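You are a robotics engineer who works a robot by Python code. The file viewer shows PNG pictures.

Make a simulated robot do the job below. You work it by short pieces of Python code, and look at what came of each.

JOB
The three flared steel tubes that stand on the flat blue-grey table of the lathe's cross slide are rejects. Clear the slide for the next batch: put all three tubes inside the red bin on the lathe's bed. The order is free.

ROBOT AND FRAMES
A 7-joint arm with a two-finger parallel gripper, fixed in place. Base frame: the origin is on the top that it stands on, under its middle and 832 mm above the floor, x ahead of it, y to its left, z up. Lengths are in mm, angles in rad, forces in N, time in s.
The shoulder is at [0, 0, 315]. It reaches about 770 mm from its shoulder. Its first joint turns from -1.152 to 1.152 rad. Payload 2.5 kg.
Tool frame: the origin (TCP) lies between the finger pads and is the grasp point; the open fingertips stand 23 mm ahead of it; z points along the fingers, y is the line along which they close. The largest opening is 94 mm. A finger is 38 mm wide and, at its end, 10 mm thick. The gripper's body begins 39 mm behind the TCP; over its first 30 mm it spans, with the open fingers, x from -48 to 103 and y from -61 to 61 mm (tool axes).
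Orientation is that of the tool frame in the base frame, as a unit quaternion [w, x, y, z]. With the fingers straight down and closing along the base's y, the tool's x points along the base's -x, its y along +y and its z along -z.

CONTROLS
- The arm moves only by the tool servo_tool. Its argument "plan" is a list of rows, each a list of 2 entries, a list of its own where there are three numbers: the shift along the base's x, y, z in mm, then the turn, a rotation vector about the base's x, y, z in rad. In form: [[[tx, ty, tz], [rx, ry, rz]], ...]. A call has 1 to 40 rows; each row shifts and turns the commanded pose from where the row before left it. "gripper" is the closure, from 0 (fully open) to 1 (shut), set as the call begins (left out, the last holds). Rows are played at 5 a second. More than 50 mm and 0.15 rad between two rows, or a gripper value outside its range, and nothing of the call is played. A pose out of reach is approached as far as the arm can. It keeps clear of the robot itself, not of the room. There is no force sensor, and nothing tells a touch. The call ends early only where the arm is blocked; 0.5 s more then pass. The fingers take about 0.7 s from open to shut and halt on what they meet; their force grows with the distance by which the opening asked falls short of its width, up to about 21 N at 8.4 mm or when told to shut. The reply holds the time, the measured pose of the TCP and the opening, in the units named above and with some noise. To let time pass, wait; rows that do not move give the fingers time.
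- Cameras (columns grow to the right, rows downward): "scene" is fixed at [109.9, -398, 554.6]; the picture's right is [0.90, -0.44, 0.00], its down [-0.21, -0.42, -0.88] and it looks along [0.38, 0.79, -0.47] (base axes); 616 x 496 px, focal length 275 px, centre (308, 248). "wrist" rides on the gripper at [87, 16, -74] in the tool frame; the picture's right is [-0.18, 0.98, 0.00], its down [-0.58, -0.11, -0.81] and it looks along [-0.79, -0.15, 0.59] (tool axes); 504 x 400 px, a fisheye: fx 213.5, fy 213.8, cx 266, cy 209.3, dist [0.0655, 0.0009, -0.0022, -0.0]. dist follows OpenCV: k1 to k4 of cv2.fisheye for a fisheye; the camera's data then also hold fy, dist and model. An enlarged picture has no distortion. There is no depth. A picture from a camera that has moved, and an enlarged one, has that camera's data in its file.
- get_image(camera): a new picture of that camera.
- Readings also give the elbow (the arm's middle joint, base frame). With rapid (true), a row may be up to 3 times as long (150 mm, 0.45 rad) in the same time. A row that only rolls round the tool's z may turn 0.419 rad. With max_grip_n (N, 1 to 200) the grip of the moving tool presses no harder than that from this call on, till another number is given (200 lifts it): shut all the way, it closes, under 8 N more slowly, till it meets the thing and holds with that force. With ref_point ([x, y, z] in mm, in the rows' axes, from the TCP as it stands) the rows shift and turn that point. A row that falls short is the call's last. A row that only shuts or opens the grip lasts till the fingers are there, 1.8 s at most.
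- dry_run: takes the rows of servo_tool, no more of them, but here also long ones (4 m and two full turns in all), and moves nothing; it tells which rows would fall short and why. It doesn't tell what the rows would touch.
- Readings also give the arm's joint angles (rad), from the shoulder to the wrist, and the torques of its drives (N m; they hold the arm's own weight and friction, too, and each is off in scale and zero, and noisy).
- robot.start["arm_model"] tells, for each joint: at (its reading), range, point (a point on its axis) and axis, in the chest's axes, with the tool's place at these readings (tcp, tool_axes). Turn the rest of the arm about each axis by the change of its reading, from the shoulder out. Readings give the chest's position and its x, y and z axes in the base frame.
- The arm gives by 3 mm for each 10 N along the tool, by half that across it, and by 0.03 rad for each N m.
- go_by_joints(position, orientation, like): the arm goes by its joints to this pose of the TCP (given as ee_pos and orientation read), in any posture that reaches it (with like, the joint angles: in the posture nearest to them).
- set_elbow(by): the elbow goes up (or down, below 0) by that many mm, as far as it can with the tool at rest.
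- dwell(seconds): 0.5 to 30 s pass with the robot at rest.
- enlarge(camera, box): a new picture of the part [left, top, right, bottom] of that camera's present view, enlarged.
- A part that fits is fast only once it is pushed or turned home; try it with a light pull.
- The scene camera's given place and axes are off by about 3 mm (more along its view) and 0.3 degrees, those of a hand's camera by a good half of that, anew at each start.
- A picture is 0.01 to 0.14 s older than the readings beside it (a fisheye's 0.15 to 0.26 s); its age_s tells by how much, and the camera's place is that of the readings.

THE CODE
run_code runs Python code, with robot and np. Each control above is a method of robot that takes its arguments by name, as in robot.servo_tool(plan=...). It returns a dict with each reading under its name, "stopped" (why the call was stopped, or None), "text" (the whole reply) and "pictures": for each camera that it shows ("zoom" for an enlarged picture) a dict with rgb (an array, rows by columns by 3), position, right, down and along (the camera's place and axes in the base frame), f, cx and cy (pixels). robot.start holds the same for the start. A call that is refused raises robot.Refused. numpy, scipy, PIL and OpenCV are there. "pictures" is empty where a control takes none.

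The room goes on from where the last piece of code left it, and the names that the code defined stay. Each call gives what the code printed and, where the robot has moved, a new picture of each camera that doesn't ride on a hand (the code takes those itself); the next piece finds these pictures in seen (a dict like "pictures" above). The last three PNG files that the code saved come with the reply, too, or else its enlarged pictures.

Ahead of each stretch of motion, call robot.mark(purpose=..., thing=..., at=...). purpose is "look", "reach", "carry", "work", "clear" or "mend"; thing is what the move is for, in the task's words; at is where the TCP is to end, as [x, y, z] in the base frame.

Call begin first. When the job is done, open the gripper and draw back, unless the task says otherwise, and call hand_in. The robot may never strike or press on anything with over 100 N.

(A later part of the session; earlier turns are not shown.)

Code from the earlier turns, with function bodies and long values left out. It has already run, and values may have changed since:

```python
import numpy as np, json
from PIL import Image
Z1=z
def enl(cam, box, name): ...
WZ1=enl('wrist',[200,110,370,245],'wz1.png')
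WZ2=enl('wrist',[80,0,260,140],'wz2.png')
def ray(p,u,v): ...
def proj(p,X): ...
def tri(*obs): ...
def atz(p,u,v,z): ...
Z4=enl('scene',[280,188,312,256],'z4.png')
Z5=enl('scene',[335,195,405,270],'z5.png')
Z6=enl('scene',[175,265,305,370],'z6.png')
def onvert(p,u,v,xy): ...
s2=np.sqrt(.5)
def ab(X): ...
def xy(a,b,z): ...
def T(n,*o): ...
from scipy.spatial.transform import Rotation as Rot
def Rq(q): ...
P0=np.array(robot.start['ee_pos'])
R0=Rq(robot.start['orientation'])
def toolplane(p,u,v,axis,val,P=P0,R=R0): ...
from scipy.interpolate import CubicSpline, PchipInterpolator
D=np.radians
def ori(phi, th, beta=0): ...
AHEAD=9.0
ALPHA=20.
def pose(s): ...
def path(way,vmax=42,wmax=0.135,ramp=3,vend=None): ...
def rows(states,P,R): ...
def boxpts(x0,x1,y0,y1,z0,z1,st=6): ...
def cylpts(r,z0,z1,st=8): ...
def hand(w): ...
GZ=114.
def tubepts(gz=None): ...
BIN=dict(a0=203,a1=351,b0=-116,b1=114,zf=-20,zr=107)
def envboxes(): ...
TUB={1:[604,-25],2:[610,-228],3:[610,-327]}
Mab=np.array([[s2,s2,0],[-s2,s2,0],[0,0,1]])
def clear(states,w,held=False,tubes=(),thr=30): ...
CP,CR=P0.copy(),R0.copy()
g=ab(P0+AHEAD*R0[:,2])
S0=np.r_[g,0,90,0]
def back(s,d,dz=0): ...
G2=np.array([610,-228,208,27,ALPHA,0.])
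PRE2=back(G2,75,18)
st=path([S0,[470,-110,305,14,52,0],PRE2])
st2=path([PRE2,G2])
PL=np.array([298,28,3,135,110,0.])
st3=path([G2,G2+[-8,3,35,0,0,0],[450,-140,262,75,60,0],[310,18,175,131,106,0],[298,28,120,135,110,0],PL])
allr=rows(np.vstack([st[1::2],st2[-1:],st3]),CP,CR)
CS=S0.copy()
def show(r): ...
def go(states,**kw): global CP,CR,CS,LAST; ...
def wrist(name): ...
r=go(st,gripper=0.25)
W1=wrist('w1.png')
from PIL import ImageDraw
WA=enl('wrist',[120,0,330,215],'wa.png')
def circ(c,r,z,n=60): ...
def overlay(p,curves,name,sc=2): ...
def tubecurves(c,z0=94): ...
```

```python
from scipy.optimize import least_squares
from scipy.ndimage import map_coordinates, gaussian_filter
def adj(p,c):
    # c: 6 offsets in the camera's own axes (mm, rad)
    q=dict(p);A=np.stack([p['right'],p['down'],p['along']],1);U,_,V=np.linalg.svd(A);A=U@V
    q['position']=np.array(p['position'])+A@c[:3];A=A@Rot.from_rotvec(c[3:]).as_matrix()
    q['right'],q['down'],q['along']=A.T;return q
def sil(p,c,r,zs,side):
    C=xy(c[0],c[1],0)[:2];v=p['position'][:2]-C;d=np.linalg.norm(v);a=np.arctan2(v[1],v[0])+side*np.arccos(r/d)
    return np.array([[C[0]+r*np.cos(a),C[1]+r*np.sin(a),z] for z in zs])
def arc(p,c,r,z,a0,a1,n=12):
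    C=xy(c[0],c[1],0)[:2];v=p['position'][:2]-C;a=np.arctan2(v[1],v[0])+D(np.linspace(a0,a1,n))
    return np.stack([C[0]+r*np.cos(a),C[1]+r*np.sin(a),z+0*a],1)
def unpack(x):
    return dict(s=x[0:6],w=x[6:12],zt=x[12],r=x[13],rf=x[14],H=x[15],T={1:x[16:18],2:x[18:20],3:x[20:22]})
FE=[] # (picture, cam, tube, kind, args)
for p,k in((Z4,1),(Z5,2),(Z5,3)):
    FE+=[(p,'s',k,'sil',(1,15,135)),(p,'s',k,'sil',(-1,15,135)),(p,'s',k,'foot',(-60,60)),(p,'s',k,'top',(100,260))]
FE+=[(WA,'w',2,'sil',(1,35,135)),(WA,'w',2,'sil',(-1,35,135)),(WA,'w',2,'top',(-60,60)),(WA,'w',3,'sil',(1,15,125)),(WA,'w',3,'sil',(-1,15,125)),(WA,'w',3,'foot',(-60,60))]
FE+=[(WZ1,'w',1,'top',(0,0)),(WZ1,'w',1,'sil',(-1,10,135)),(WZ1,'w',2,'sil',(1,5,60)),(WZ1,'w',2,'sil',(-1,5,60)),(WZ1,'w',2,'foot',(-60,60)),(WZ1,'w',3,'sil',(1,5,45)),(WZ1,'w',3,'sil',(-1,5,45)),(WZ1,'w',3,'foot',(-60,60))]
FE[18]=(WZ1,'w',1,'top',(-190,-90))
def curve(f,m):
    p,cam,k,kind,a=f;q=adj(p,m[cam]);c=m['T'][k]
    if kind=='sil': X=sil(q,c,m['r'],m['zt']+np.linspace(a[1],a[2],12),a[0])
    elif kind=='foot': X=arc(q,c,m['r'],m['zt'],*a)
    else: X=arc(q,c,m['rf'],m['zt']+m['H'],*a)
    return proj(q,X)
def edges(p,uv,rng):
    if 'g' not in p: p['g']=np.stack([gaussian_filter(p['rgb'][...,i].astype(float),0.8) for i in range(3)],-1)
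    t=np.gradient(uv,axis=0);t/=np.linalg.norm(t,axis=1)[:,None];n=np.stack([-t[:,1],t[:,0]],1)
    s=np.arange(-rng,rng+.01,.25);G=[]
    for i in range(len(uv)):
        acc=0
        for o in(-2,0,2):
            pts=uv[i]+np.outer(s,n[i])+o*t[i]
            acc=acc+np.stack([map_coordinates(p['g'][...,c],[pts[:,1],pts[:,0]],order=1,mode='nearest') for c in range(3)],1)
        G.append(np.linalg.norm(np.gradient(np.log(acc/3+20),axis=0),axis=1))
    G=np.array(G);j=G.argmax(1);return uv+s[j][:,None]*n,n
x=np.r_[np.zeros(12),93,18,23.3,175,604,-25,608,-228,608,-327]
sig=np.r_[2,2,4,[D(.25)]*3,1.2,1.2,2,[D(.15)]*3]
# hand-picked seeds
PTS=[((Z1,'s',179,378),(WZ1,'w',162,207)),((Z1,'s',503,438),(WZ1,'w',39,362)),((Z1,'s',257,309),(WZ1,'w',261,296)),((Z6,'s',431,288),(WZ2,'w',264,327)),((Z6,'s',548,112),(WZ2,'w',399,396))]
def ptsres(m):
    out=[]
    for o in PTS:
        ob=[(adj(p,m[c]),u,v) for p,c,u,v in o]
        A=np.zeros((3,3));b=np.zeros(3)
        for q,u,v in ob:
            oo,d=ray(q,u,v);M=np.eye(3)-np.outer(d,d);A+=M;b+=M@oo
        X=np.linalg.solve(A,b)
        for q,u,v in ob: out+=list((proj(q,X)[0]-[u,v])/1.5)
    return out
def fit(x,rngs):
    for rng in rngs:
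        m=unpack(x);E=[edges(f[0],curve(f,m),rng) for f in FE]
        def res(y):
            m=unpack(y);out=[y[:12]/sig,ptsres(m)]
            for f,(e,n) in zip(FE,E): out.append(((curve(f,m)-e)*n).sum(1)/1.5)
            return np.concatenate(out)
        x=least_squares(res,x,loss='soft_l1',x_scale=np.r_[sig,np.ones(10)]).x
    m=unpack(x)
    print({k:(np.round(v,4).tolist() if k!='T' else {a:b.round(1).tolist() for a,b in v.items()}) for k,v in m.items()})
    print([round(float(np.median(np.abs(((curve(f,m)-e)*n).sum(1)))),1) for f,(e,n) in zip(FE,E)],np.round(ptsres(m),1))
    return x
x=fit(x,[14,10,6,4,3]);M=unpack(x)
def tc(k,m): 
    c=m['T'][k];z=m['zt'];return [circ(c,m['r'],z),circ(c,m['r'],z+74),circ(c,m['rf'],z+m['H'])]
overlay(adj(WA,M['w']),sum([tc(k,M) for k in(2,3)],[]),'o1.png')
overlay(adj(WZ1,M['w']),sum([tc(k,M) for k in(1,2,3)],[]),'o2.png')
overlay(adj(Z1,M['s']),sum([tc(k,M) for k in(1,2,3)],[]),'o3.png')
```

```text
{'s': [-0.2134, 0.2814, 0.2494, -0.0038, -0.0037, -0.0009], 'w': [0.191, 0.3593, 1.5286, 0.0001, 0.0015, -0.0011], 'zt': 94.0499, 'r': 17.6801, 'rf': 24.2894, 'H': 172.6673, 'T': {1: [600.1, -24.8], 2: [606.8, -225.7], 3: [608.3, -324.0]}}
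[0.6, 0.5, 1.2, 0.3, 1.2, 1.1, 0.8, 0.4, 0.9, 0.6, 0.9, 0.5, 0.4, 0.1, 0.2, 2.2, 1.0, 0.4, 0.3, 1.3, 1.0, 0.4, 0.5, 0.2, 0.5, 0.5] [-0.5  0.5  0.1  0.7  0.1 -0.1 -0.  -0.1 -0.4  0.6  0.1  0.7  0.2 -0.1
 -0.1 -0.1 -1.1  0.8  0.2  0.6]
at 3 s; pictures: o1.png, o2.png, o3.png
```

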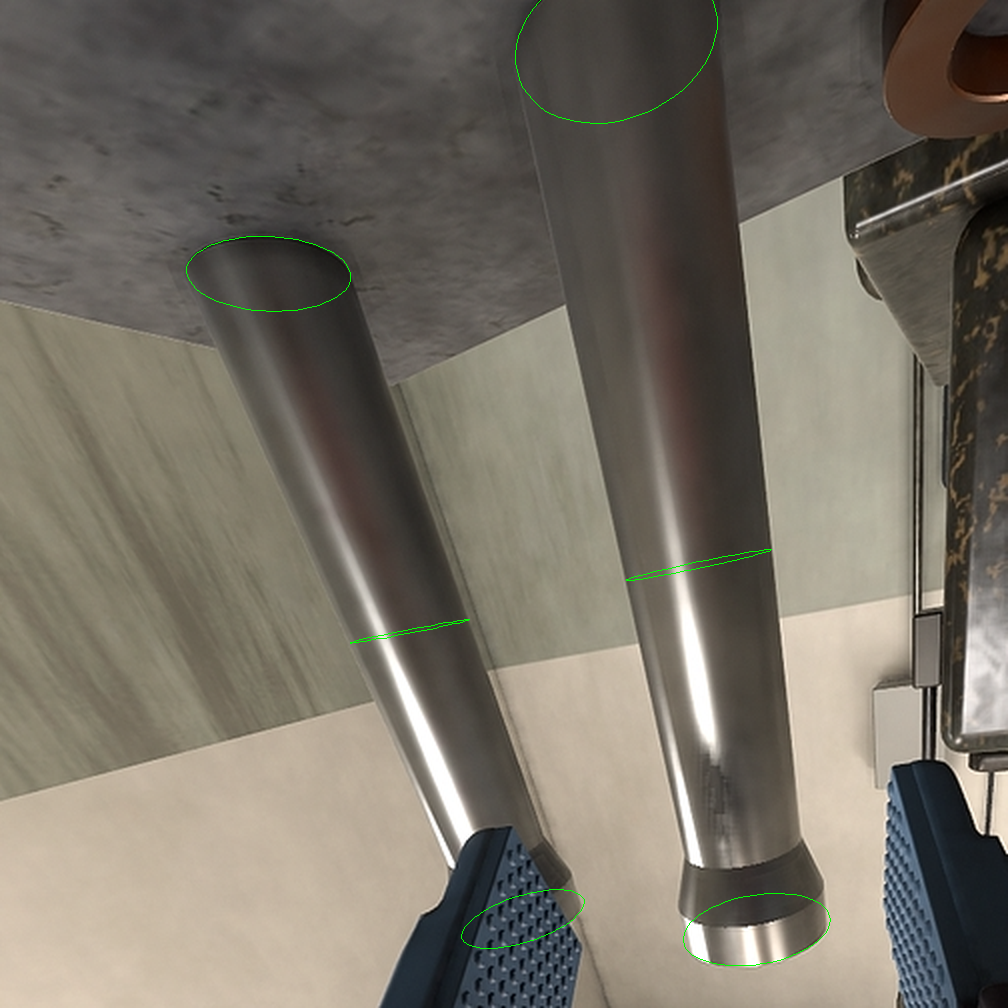

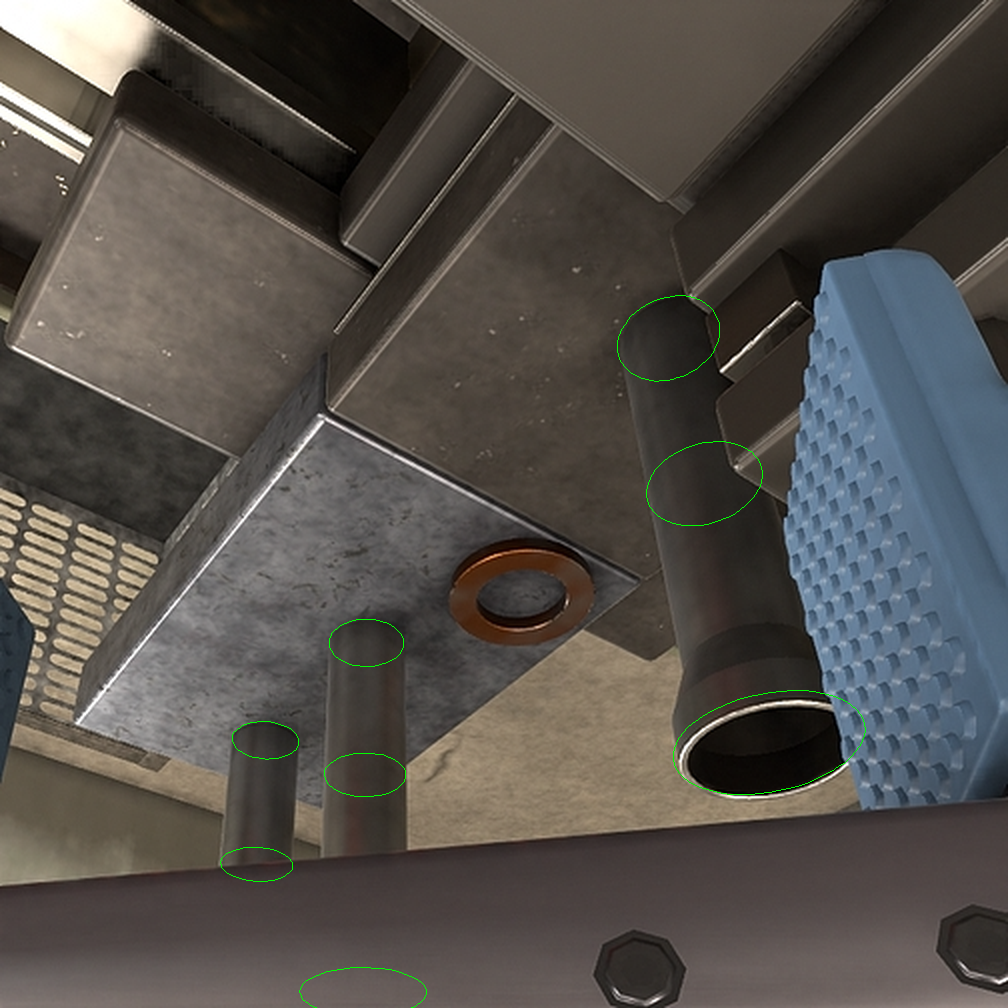

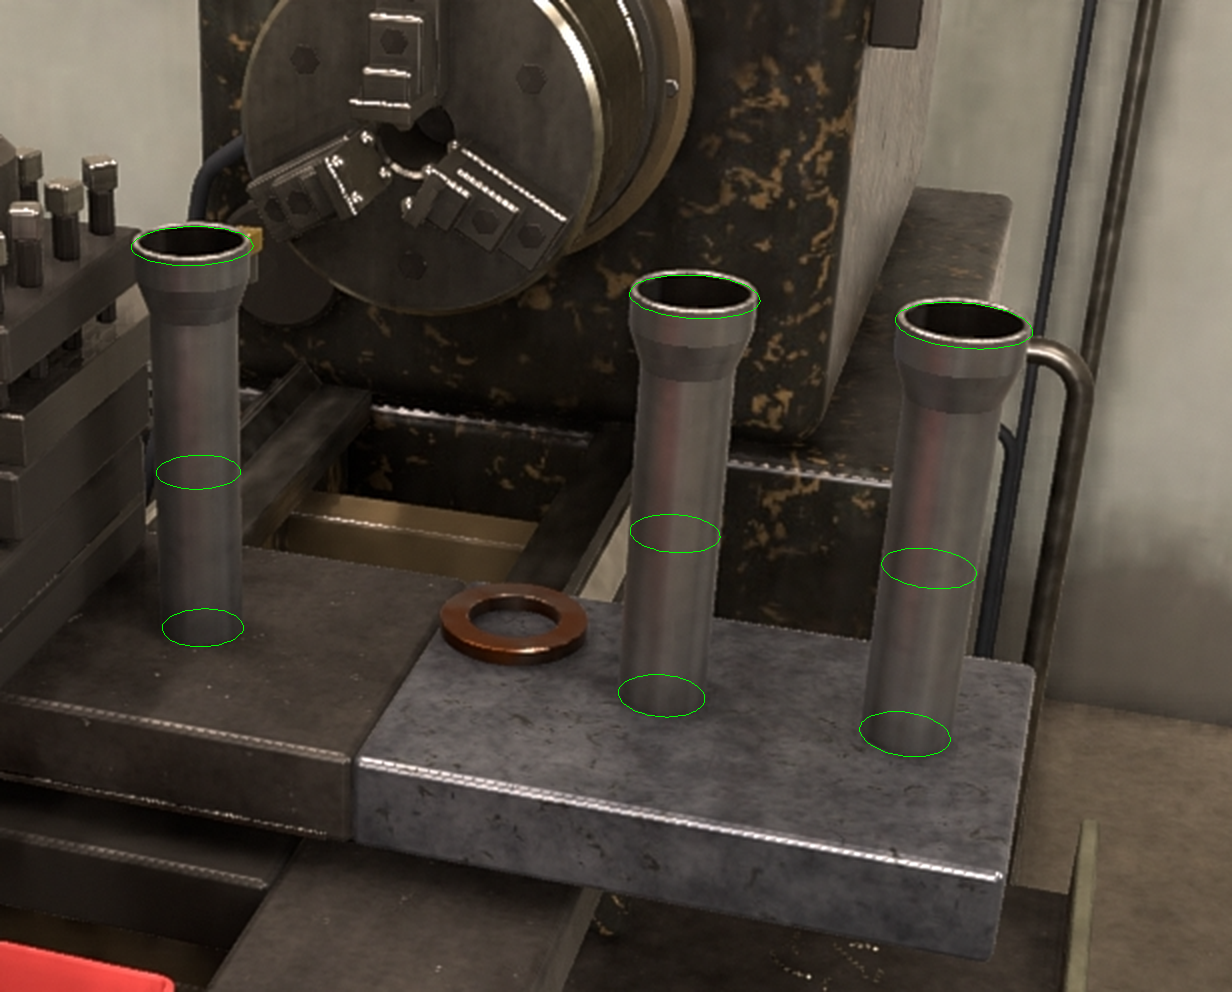

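```python
TUB={1:[601,-25],2:[607.5,-226.2],3:[608.5,-324.5]}
G2=np.array([*TUB[2],208,27,ALPHA,0.])
r=go(path([CS,G2],vmax=30,ramp=(2,3)))
r=go([G2],gripper=1.0)
W2=wrist('w2.png')
SB=enl('scene',[295,190,405,280],'sb.png')
S_=lambda p:adj(p,M['s']); W_=lambda p:adj(p,M['w'])
T('A',(S_(Z6),431,288),(W_(WZ2),264,327));T('B',(S_(Z6),548,112),(W_(WZ2),399,396))
T('C',(S_(Z6),208,41),(W_(WZ2),470,152))
for n,(u,v) in dict(A=(431,288),B=(548,112),C=(208,41),C2=(195,46),D=(40,184),D2=(52,173)).items():
    print(n,ab(atz(S_(Z6),u,v,106)))
```

```text
t 4.1 stopped None w 71.1 G(ab) [ 607.8 -226.5  207.6] dP [ 0.4  0.  -0.4] dR [-0.001 -0.001 -0.001]
 q [-0.785, 1.025, -0.572, 1.468, -0.318, -0.555, 0.724] tau [-1.36, -11.57, -2.61, -2.39, 0.37, -0.88, 0.18] elbow [197.9, 178.7, 451.1]
t 4.9 stopped None w 35.7 G(ab) [ 607.5 -227.3  208.7] dP [ 0.8 -0.8  0.7] dR [ 0.002 -0.001  0.001]
 q [-0.785, 1.021, -0.571, 1.47, -0.318, -0.555, 0.726] tau [-0.82, -11.08, -2.34, -2.3, 0.26, -0.62, 0.15] elbow [201.3, 179.7, 453.0]
sb.png {'position': [109.8, -398.0, 554.6], 'right': [0.8999, -0.4361, 0.0], 'down': [-0.2055, -0.4242, -0.8819], 'along': [0.3846, 0.7937, -0.4714], 'f': 1513.4, 'cx': 76.5, 'cy': 319.6, 'age_s': 0.094} (496, 616, 3)
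A [224.  60. 105.] ab [ 200.8 -116.   105. ] [0.2, 0.2]
B [326.7 165.2 103.9] ab [ 347.8 -114.2  103.9] [1.2, 1.2]
C [163.1 324.  105.1] ab [344.4 113.8 105.1] [1.8, 1.8]
A [ 199.8 -116.4  106. ]
B [ 346.6 -115.8  106. ]
C [344.2 111.3 106. ]
C2 [336.9 115.5 106. ]
D [199.7 113.6 106. ]
D2 [209.  113.8 106. ]
at 5 s; pictures: scene, w2.png, sb.png
```

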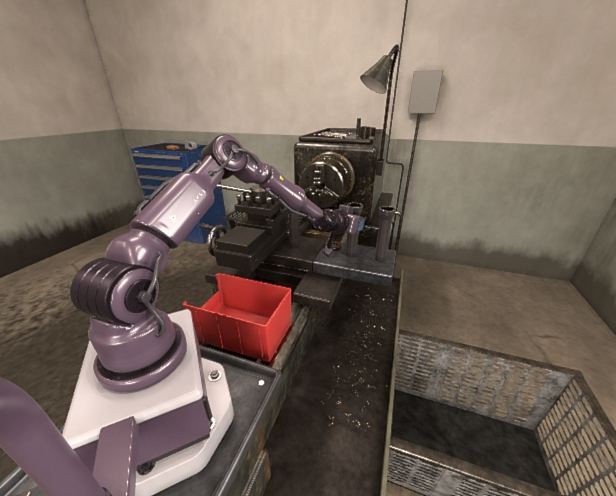

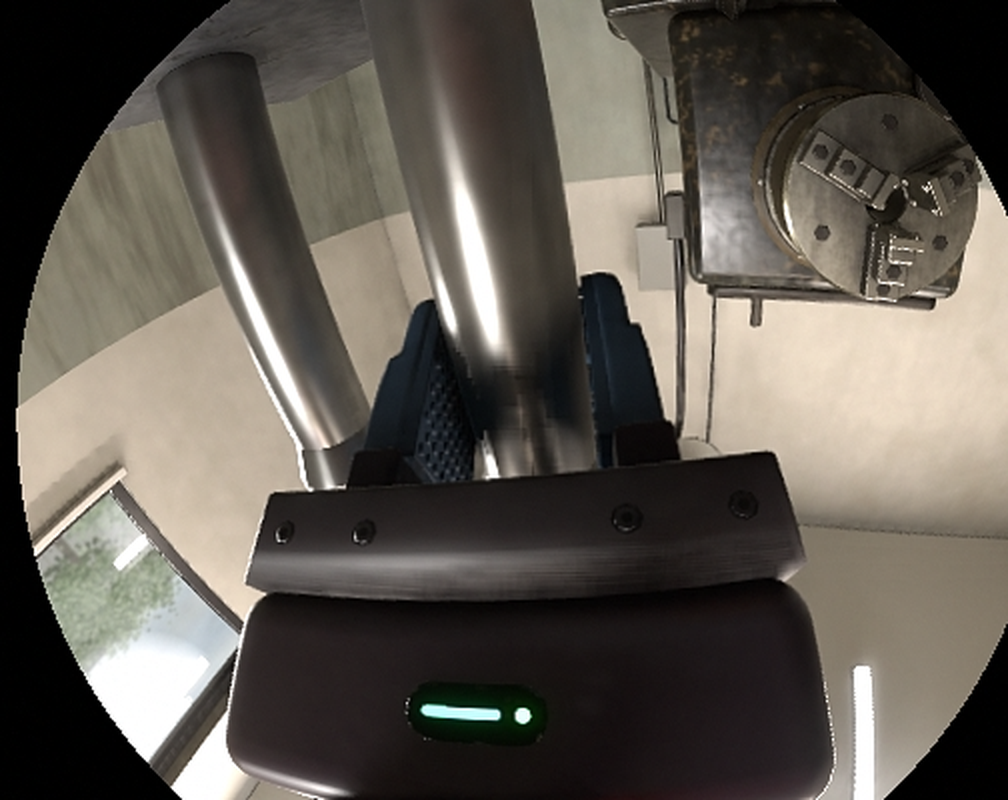

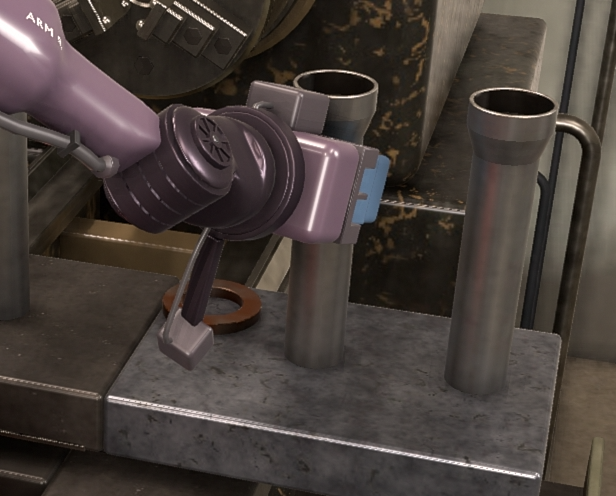

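```python
BIN=dict(a0=199.5,a1=348,b0=-116.5,b1=115,zf=-20,zr=106)
print('Cfloor',ab(onvert(S_(Z6),238,197,xy(343,110,0)[:2])),'Afloor',ab(onvert(W_(WZ2),319,296,xy(204,-112,0)[:2])))
print(ab(atz(S_(Z6),238,197,-20)),ab(atz(S_(Z6),448,250,-20)),ab(atz(W_(WZ2),319,296,-20)))
H1=np.array([298,26,128,135,110,-16.]);PL1=np.array([298,26,9,135,110,-16.])
stc=path([G2,G2+[-8,3,30,0,0,0],[440,-130,258,78,62,-4],[312,14,175,129,105,-14],H1],ramp=(3,3))
print(len(stc));print(clear(stc,36,True,tubes=(1,3)))
std=path([H1,PL1],vmax=35,ramp=(2,3));print(clear(std,36,True));print(clear([PL1],46))
r=robot.dry_run(plan=rows(np.vstack([stc,std]),CP,CR));print(r['text'])
print(np.round(stc,0))
```

```text
Cfloor [343.3 109.7 -17.1] Afloor [ 204.4 -112.4  -17.3]
[346.1 112.  -20. ] [346.7 -43.1 -20. ] [ 203.4 -113.8  -20. ]
21
{('tube', 'table'): (12.4, 0.0), ('fing', 'comp'): (24.3, 17.0), ('tube', 'back'): (24.8, 20.0), ('fing', 'far'): (17.4, 20.0), ('tube', 'far'): (28.1, 20.0)}
{('fing', 'far'): (13.7, 4.0), ('tube', 'far'): (23.0, 0.3), ('tube', 'back'): (24.5, 4.0), ('tube', 'fl2'): (28.3, 0.3), ('tube', 'lip'): (22.0, 4.0), ('body', 'far'): (7.0, 4.0), ('body', 'near'): (16.1, 4.0), ('body', 'lip'): (14.0, 4.0), ('body', 'fl1'): (28.2, 4.0), ('fing', 'floor'): (2.4, 4.0), ('tube', 'floor'): (6.0, 4.0), ('body', 'fl2'): (28.5, 4.0)}
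{('fing', 'far'): (8.9, 0.0), ('fing', 'floor'): (1.0, 0.0), ('body', 'near'): (16.1, 0.0), ('body', 'far'): (7.0, 0.0), ('body', 'lip'): (14.0, 0.0), ('body', 'fl1'): (28.2, 0.0), ('body', 'fl2'): (28.5, 0.0)}
every row is in reach
[[ 605. -225.  221.   27.   20.    0.]
 [ 591. -220.  241.   28.   20.   -0.]
 [ 564. -207.  249.   33.   25.   -0.]
 [ 544. -196.  252.   39.   30.   -1.]
 [ 527. -187.  254.   45.   35.   -1.]
 [ 511. -178.  255.   51.   40.   -2.]
 [ 495. -168.  257.   57.   45.   -2.]
 [ 480. -158.  257.   63.   50.   -3.]
 [ 464. -148.  258.   69.   54.   -3.]
 [ 448. -136.  258.   75.   59.   -4.]
 [ 432. -123.  258.   81.   64.   -4.]
 [ 416. -108.  255.   87.   70.   -5.]
 [ 400.  -90.  250.   93.   75.   -6.]
 [ 384.  -72.  243.   99.   80.   -7.]
 [ 369.  -53.  234.  105.   85.   -8.]
 [ 354.  -34.  222.  112.   90.  -10.]
 [ 339.  -15.  208.  118.   96.  -11.]
 [ 323.    2.  191.  124.  101.  -13.]
 [ 308.   17.  167.  131.  106.  -14.]
 [ 301.   23.  141.  134.  109.  -16.]
 [ 298.   26.  128.  135.  110.  -16.]]
at 5 s; pictures: scene
```

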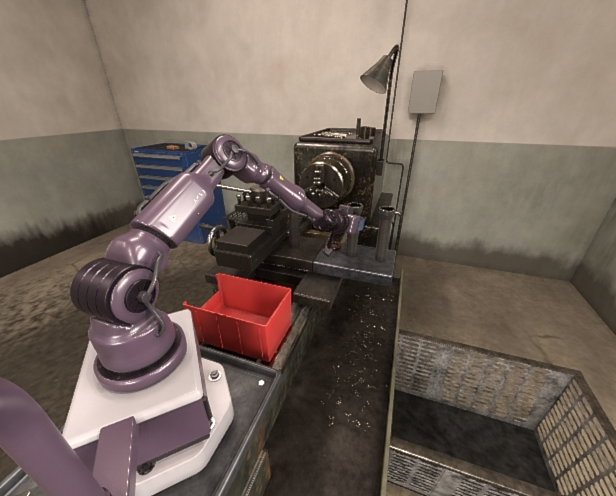

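```python
robot.mark(purpose='carry',thing='middle flared steel tube into the red bin',at=pose(PL1)[0].round(1).tolist())
r=go(stc)
W3=wrist('w3.png')
SC=enl('scene',[170,220,320,370],'sc.png')
```

```text
t 11.0 stopped None w 35.4 G(ab) [296.4  24.1 126.2] dP [ 0.3 -2.5 -1.8] dR [0.004 0.004 0.003]
 q [-0.496, 0.571, 0.667, 2.41, -1.508, 0.745, 0.15] tau [-0.83, -7.13, 2.17, -0.84, -0.25, 0.61, 0.14] elbow [149.6, 100.5, 555.1]
sc.png {'position': [109.8, -398.0, 554.6], 'right': [0.8999, -0.4361, 0.0], 'down': [-0.2056, -0.4242, -0.8819], 'along': [0.3846, 0.7937, -0.4714], 'f': 908.0, 'cx': 516.3, 'cy': 92.6, 'age_s': 0.09} (496, 616, 3)
at 11 s; pictures: scene, w3.png, sc.png
```

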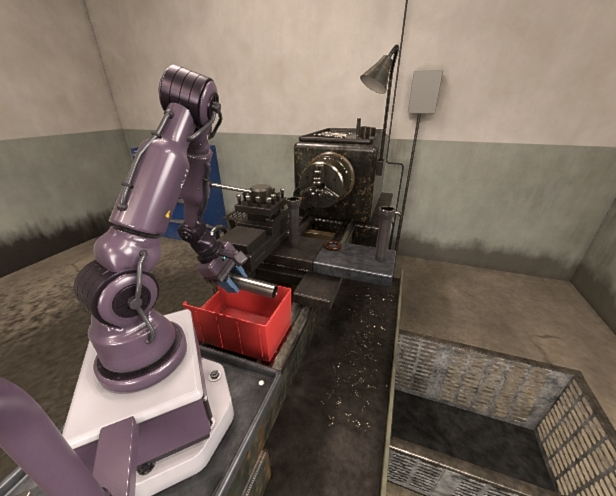

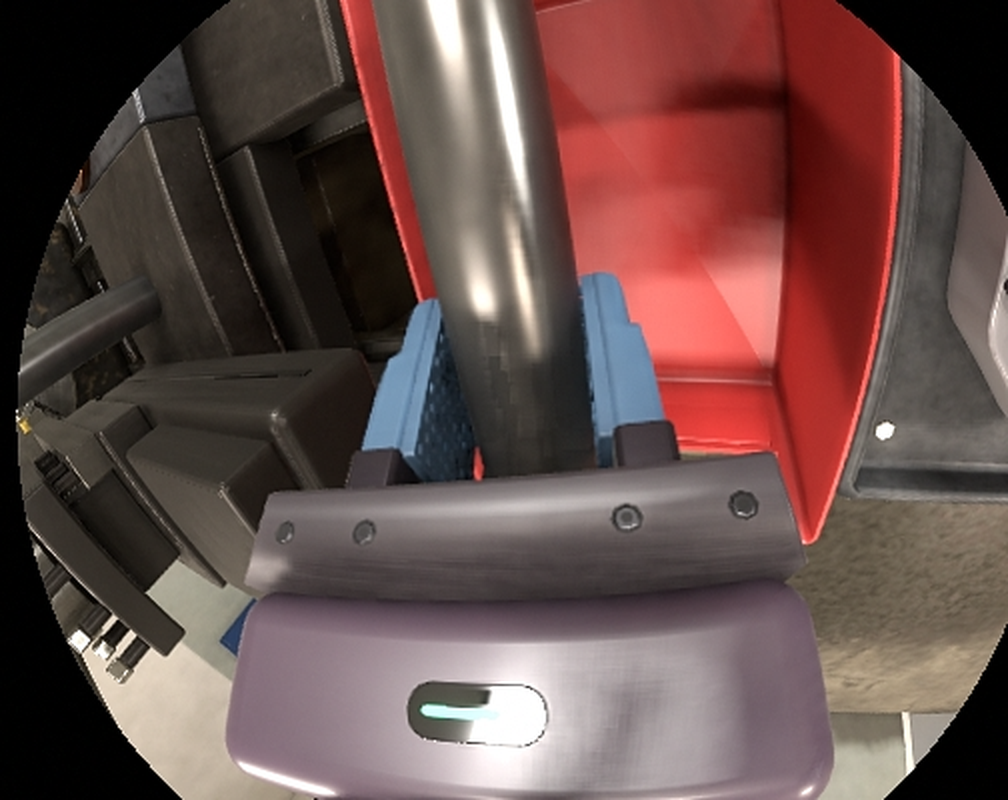

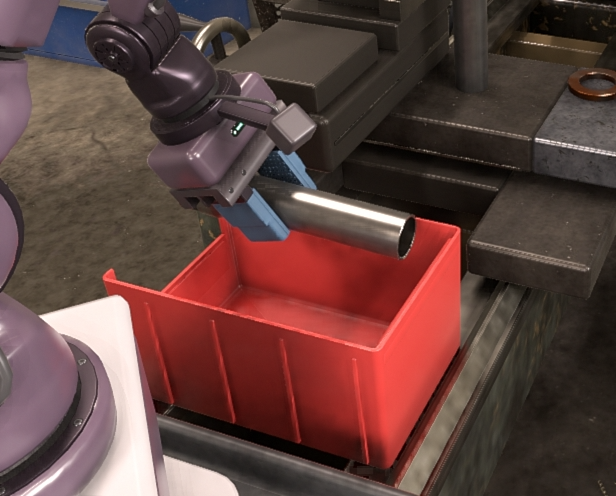

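```python
def seg(p,q,n=30): return np.array([xy(*(np.array(p)+(np.array(q)-np.array(p))*t)) for t in np.linspace(0,1,n)])
def rect(a0,a1,b0,b1,z): return [seg((a0,b0,z),(a1,b0,z)),seg((a1,b0,z),(a1,b1,z)),seg((a1,b1,z),(a0,b1,z)),seg((a0,b1,z),(a0,b0,z))]
B=BIN
cur=rect(B['a0'],B['a1'],B['b0'],B['b1'],106)+rect(B['a0']+3,B['a1']-3,B['b0']+3,B['b1']-3,-19)
def heldcurves(r):
    P=np.array(r['ee_pos']);R=Rq(r['orientation']);t=np.linspace(0,2*np.pi,40);out=[]
    for rr,z in((18,-GZ),(18,-GZ/2),(18,0),(23,175-GZ)):
        c=np.stack([rr*np.cos(t),rr*np.sin(t),z+0*t],1)@ori(0,ALPHA)+[0,0,AHEAD];out.append(c@R.T+P)
    return out
overlay(W_(W3),cur+heldcurves(LAST)[:3],'o1.png')
overlay(S_(SC),cur+heldcurves(LAST),'o2.png')
WB=enl('wrist',[280,0,470,280],'wb.png')
T('D floor',(W_(W3),387.5,189.5),(W_(W3),387.5,189.6)) if 0 else None
for z in(-22,-19,-16): print(z,ab(atz(W_(W3),387.5,189.5,z)),ab(atz(W_(W3),392,60,z)),ab(atz(W_(W3),270,6,z)))
for u,v in((449,50),(446,125),(431,210),(410,267),(171,1),(207,146)): print(ab(atz(W_(W3),u,v,105)))
```

```text
wb.png {'position': [198.7, 158.2, 224.5], 'right': [-0.7786, -0.5334, -0.3305], 'down': [-0.6147, 0.5422, 0.5729], 'along': [-0.1263, 0.6492, -0.75], 'f': 193.4, 'cx': 89.2, 'cy': 414.4, 'age_s': 0.203} (504, 504, 3)
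-22 [202.7 110.9 -22. ] [205.  -37.5 -22. ] [ 320.7 -107.6  -22. ]
-19 [203.4 109.3 -19. ] [205.6 -37.4 -19. ] [ 320.  -106.7  -19. ]
-16 [203.9 107.6 -16. ] [206.1 -37.3 -16. ] [ 319.1 -105.7  -16. ]
[200.6 -38.8 105. ]
[199.6  -1.1 105. ]
[197.7  52.5 105. ]
[198.6 107.  105. ]
[344.7 -92.  105. ]
[345.6   7.5 105. ]
at 11 s; pictures: o1.png, o2.png, wb.png
```

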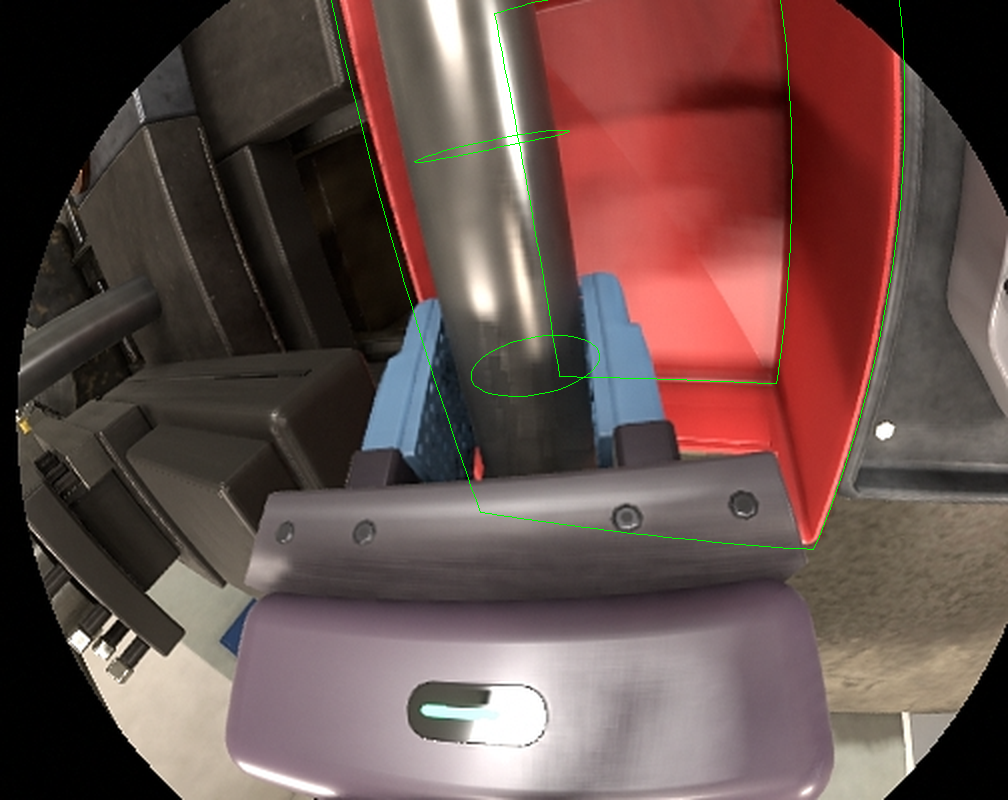

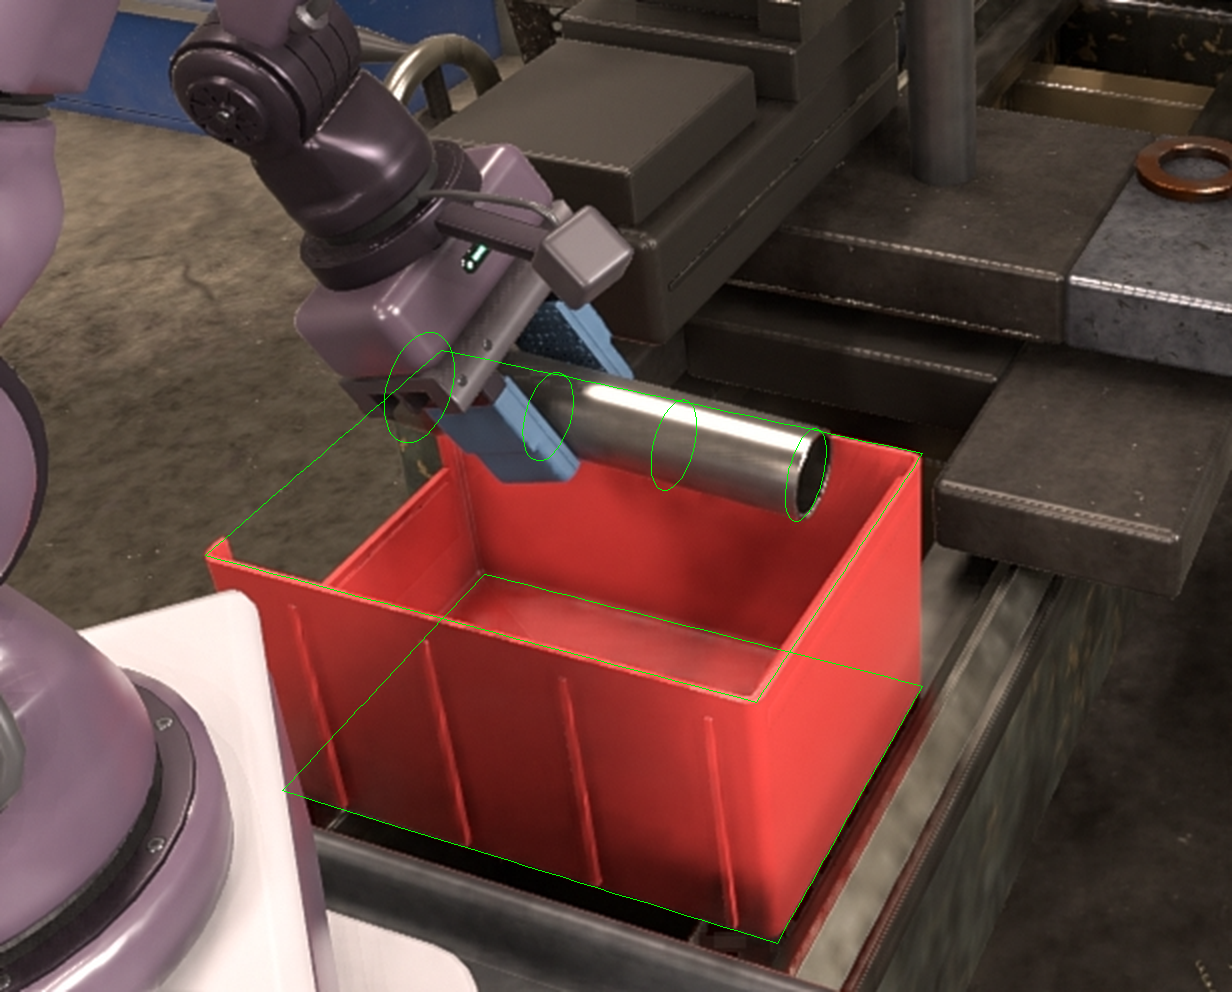

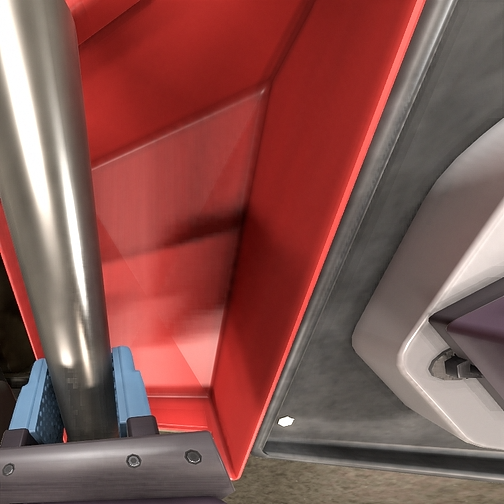

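```python
T('A floor',(W_(WB),265,90),(W_(WZ2),319,296))
T('D floor',(W_(WB),211,396),(W_(W3),387.5,189.5)) if 0 else None
T('Dtop',(W_(WB),236,478),(S_(Z6),46,178))
print(ab(onvert(S_(Z6),238,197,xy(341,109,0)[:2])))
q=S_(Z6)
print(ab(onvert(q,445,457,xy(202,-114,0)[:2])),ab(onvert(q,549,283,xy(345,-115,0)[:2])))
# floor edge along the far wall in the scene picture, if that wall's foot is at a=340..342
for a0 in(339,341,343):
    o,d=ray(q,350,226);o=Mab@o;d=Mab@d;print(a0,o+d*(a0-o[0])/d[0])
```

```text
A floor [2.212e+02 7.630e+01 1.000e-01] ab [ 2.104e+02 -1.025e+02  1.000e-01] [1.1, 1.1]
Dtop [ 65.1 220.6 107.7] ab [202.  110.  107.7] [1.6, 1.6]
[341.6 108.3 -15.4]
[ 201.7 -113.6  -15.3] [ 344.1 -113.2  -23.3]
339 [339.          22.12354213 -12.92913595]
341 [341.          23.52774069 -15.01927113]
343 [343.          24.93193925 -17.10940631]
at 11 s; pictures: none, as the robot has not moved
```

```python
BIN=dict(a0=199.5,a1=346,b0=-116.5,b1=113,zf=-18,zr=106)
PL1=np.array([298,26,12,135,108,-16.])
std=path([CS,PL1],vmax=32,ramp=(2,3));print(len(std),clear(std,36,True))
r=go(std)
W4=wrist('w4.png')
SD=enl('scene',[170,250,320,370],'sd.png')
```

```text
6 {('fing', 'far'): (11.7, 0.3), ('tube', 'far'): (21.1, 0.3), ('tube', 'back'): (23.9, 5.0), ('tube', 'fl2'): (25.6, 1.0), ('tube', 'lip'): (19.2, 5.0), ('body', 'far'): (5.2, 2.3), ('body', 'near'): (16.0, 5.0), ('body', 'fl2'): (29.6, 2.0), ('fing', 'floor'): (3.8, 5.0), ('body', 'lip'): (15.5, 5.0), ('body', 'fl1'): (28.5, 3.3), ('tube', 'floor'): (8.2, 5.0)}
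t 12.5 stopped None w 35.4 G(ab) [296.3  25.4  10.3] dP [-0.8 -1.6 -1.7] dR [-0.    -0.003 -0.001]
 q [-0.581, 1.026, 0.497, 2.297, -2.019, 0.845, 0.557] tau [-1.12, -8.57, 2.39, 1.54, -0.13, 0.83, 0.2] elbow [217.7, 158.7, 449.6]
sd.png {'position': [109.8, -398.0, 554.6], 'right': [0.8999, -0.4361, 0.0], 'down': [-0.2056, -0.4242, -0.8819], 'along': [0.3846, 0.7937, -0.4714], 'f': 1127.7, 'cx': 566.7, 'cy': -6.6, 'age_s': 0.084} (496, 616, 3)
at 13 s; pictures: scene, w4.png, sd.png
```

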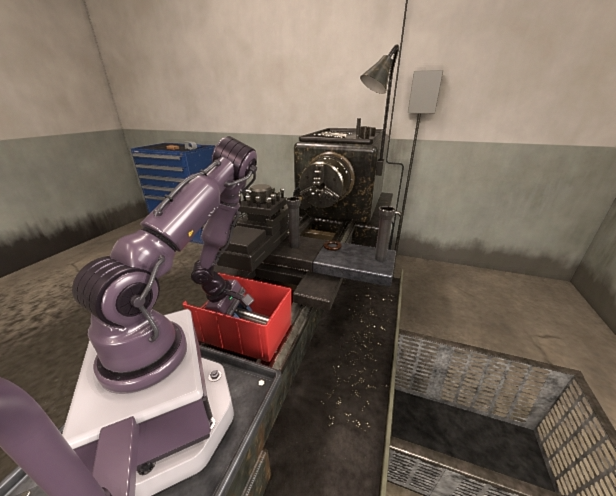

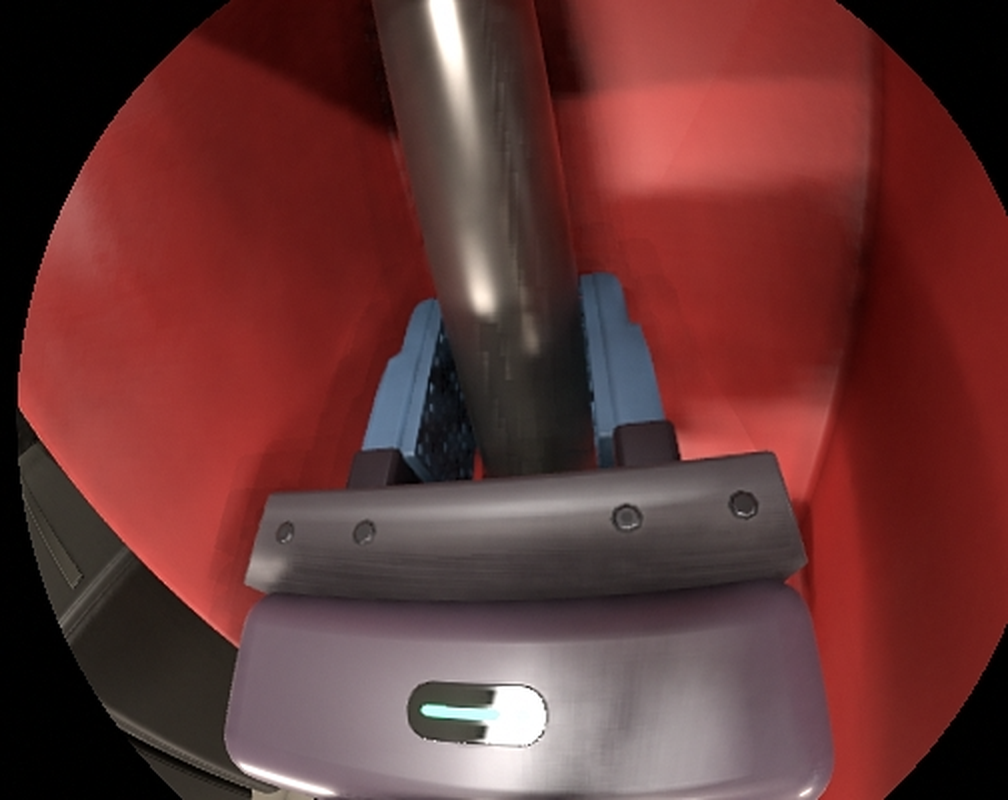

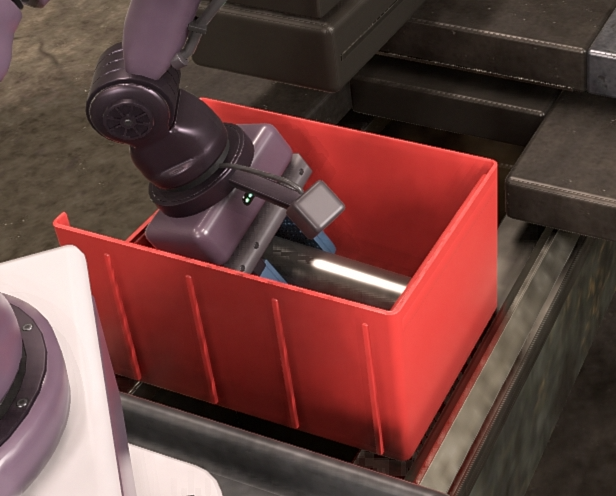

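```python
for z in(-22,-18,-14): print(z,ab(atz(W_(W4),434,50,z)),ab(atz(W_(W4),426,155,z)))
U1=np.array([288,24,140,135,108,-14.])
stu=path([PL1,[291,26,55,135,108,-16],U1],vmax=40,ramp=(3,2));print(len(stu),clear(stu,49))
robot.mark(purpose='clear',thing='middle flared steel tube',at=pose(U1)[0].round(1).tolist())
r=go([PL1],gripper=0.48)
r=go(stu)
W5=wrist('w5.png')
SE=enl('scene',[170,250,320,370],'se.png')
```

```text
-22 [203.4 -38.3 -22. ] [202.7  21.2 -22. ]
-18 [204.8 -38.  -18. ] [204.2  19.7 -18. ]
-14 [206.4 -37.7 -14. ] [205.6  18.1 -14. ]
5 {('fing', 'far'): (8.0, 0.0), ('fing', 'floor'): (14.1, 0.0), ('body', 'near'): (14.9, 0.0), ('body', 'far'): (7.8, 0.0), ('body', 'lip'): (19.4, 0.0), ('body', 'fl1'): (27.5, 0.3)}
t 13.1 stopped None w 49.5 G(ab) [296.1  24.9  12.7] dP [-0.6 -2.1  0.7] dR [ 0.    -0.003 -0.004]
 q [-0.581, 1.021, 0.499, 2.299, -2.016, 0.843, 0.555] tau [-1.57, -6.97, 2.21, 1.38, -0.04, 0.57, 0.18] elbow [215.9, 157.1, 449.2]
t 14.6 stopped None w 49.5 G(ab) [287.7  22.1 138.7] dP [ 1.2 -1.5 -1.3] dR [-0.001  0.002 -0.003]
 q [-0.44, 0.496, 0.703, 2.442, -1.396, 0.693, 0.028] tau [-0.77, -5.51, 1.63, -0.49, -0.37, 0.33, 0.25] elbow [137.4, 83.0, 569.8]
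se.png {'position': [109.8, -398.0, 554.6], 'right': [0.8999, -0.4361, 0.0], 'down': [-0.2055, -0.4242, -0.8819], 'along': [0.3846, 0.7937, -0.4714], 'f': 1127.7, 'cx': 566.7, 'cy': -6.6, 'age_s': 0.099} (496, 616, 3)
at 15 s; pictures: scene, w5.png, se.png
```

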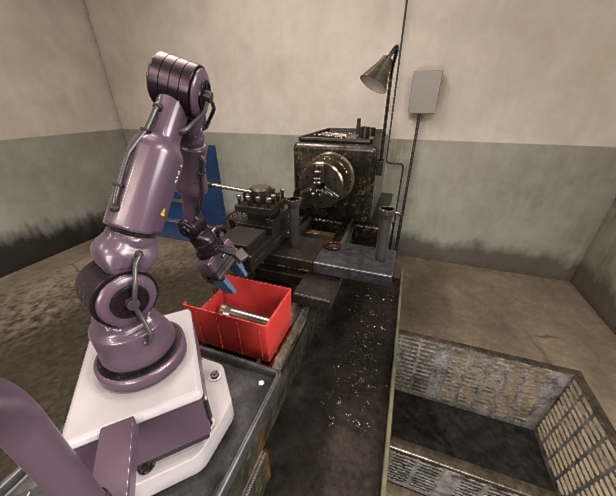

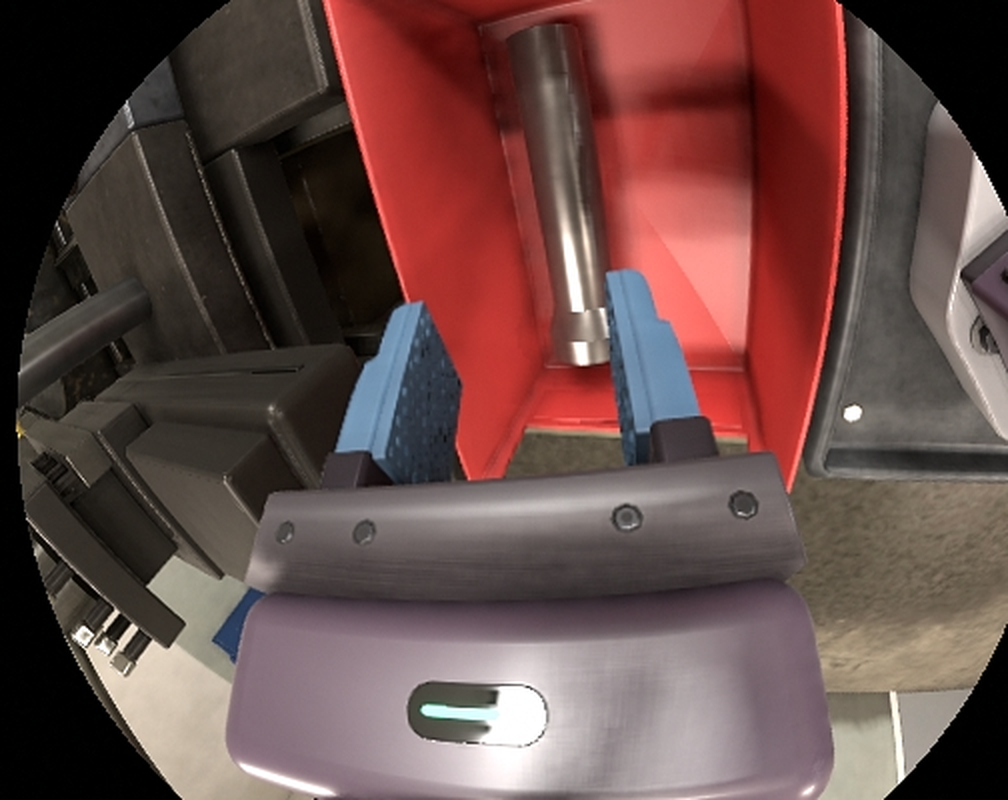

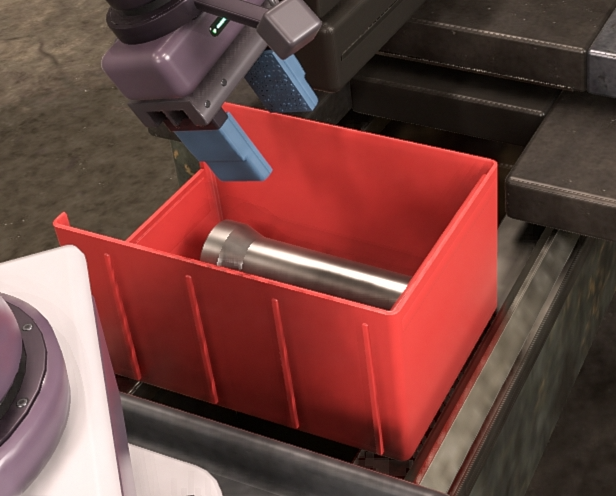

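```python
print('foot',ab(atz(W_(W5),270.5,18,0)),'flare',ab(atz(W_(W5),292.5,176,5)))
T('flare end top',(W_(W5),293,182),(S_(SE),207,233))
G3=np.array([*TUB[3],208,28,ALPHA,0.]);PRE3=back(G3,70,12)
st=path([CS,[305,6,180,127,102,-11],[420,-175,240,70,54,-3],PRE3,G3],vmax=42,ramp=(2,4))
print(len(st),clear(st,70,tubes=(1,3)));print(np.round(st))
print(robot.dry_run(plan=rows(st,CP,CR))['text'])
```

```text
foot [303.6 -89.7   0. ] flare [304.6  89.8   5. ]
flare end top [149.6 274.   25.1] ab [299.5  88.   25.1] [0.9, 0.9]
22 {('fing', 'comp'): (22.0, 1.0), ('fing', 3): (16.0, 19.3), ('body', 3): (12.5, 21.0)}
[[ 295.   17.  158.  132.  106.  -13.]
 [ 308.    2.  183.  126.  101.  -11.]
 [ 321.  -15.  195.  119.   96.   -9.]
 [ 333.  -33.  205.  113.   91.   -8.]
 [ 344.  -52.  214.  107.   86.   -7.]
 [ 356.  -72.  222.  101.   80.   -6.]
 [ 367.  -92.  228.   95.   75.   -6.]
 [ 379. -113.  233.   89.   70.   -5.]
 [ 391. -133.  237.   83.   65.   -4.]
 [ 404. -152.  239.   77.   60.   -4.]
 [ 417. -171.  240.   71.   55.   -3.]
 [ 430. -189.  240.   65.   50.   -3.]
 [ 442. -205.  239.   59.   45.   -2.]
 [ 452. -220.  237.   53.   40.   -2.]
 [ 463. -234.  235.   47.   36.   -1.]
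 [ 476. -250.  233.   42.   31.   -1.]
 [ 491. -266.  230.   36.   26.   -0.]
 [ 516. -288.  225.   30.   21.   -0.]
 [ 550. -308.  218.   28.   20.    0.]
 [ 579. -317.  213.   28.   20.    0.]
 [ 599. -322.  210.   28.   20.    0.]
 [ 608. -324.  208.   28.   20.    0.]]
every row is in reach
at 15 s; pictures: scene
```

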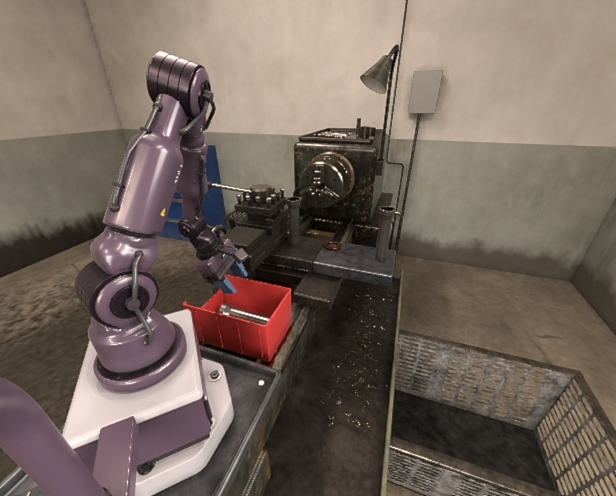

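```python
robot.mark(purpose='reach',thing='right-hand flared steel tube',at=pose(G3)[0].round(1).tolist())
PRE3=back(G3,60,10)
st=path([CS,[305,6,180,127,102,-11],[420,-175,240,70,54,-3],PRE3],vmax=42,ramp=(2,2))
print(len(st),clear(st,70,tubes=(1,3)))
r=go(st,gripper=0.25)
WC=enl('wrist',[150,0,360,215],'wc.png')
overlay(W_(WC),tubecurves(TUB[3]),'o1.png')
```

```text
19 {('fing', 'comp'): (22.1, 1.0)}
t 18.9 stopped None w 70.5 G(ab) [ 549.6 -308.8  216.9] dP [ 0.2 -2.4 -1.1] dR [0.002 0.002 0.004]
 q [0.351, 1.079, 0.831, 1.55, -0.082, -0.382, -0.703] tau [-0.75, -10.3, 5.17, -2.05, -0.23, -0.89, 0.3] elbow [262.5, -75.4, 442.5]
wc.png {'position': [503.5, 134.2, 164.0], 'right': [-0.4064, 0.8965, 0.1766], 'down': [-0.4408, -0.3617, 0.8214], 'along': [0.8003, 0.256, 0.5422], 'f': 327.1, 'cx': 282.7, 'cy': 494.4, 'age_s': 0.173} (504, 504, 3)
at 19 s; pictures: scene, wc.png, o1.png
```

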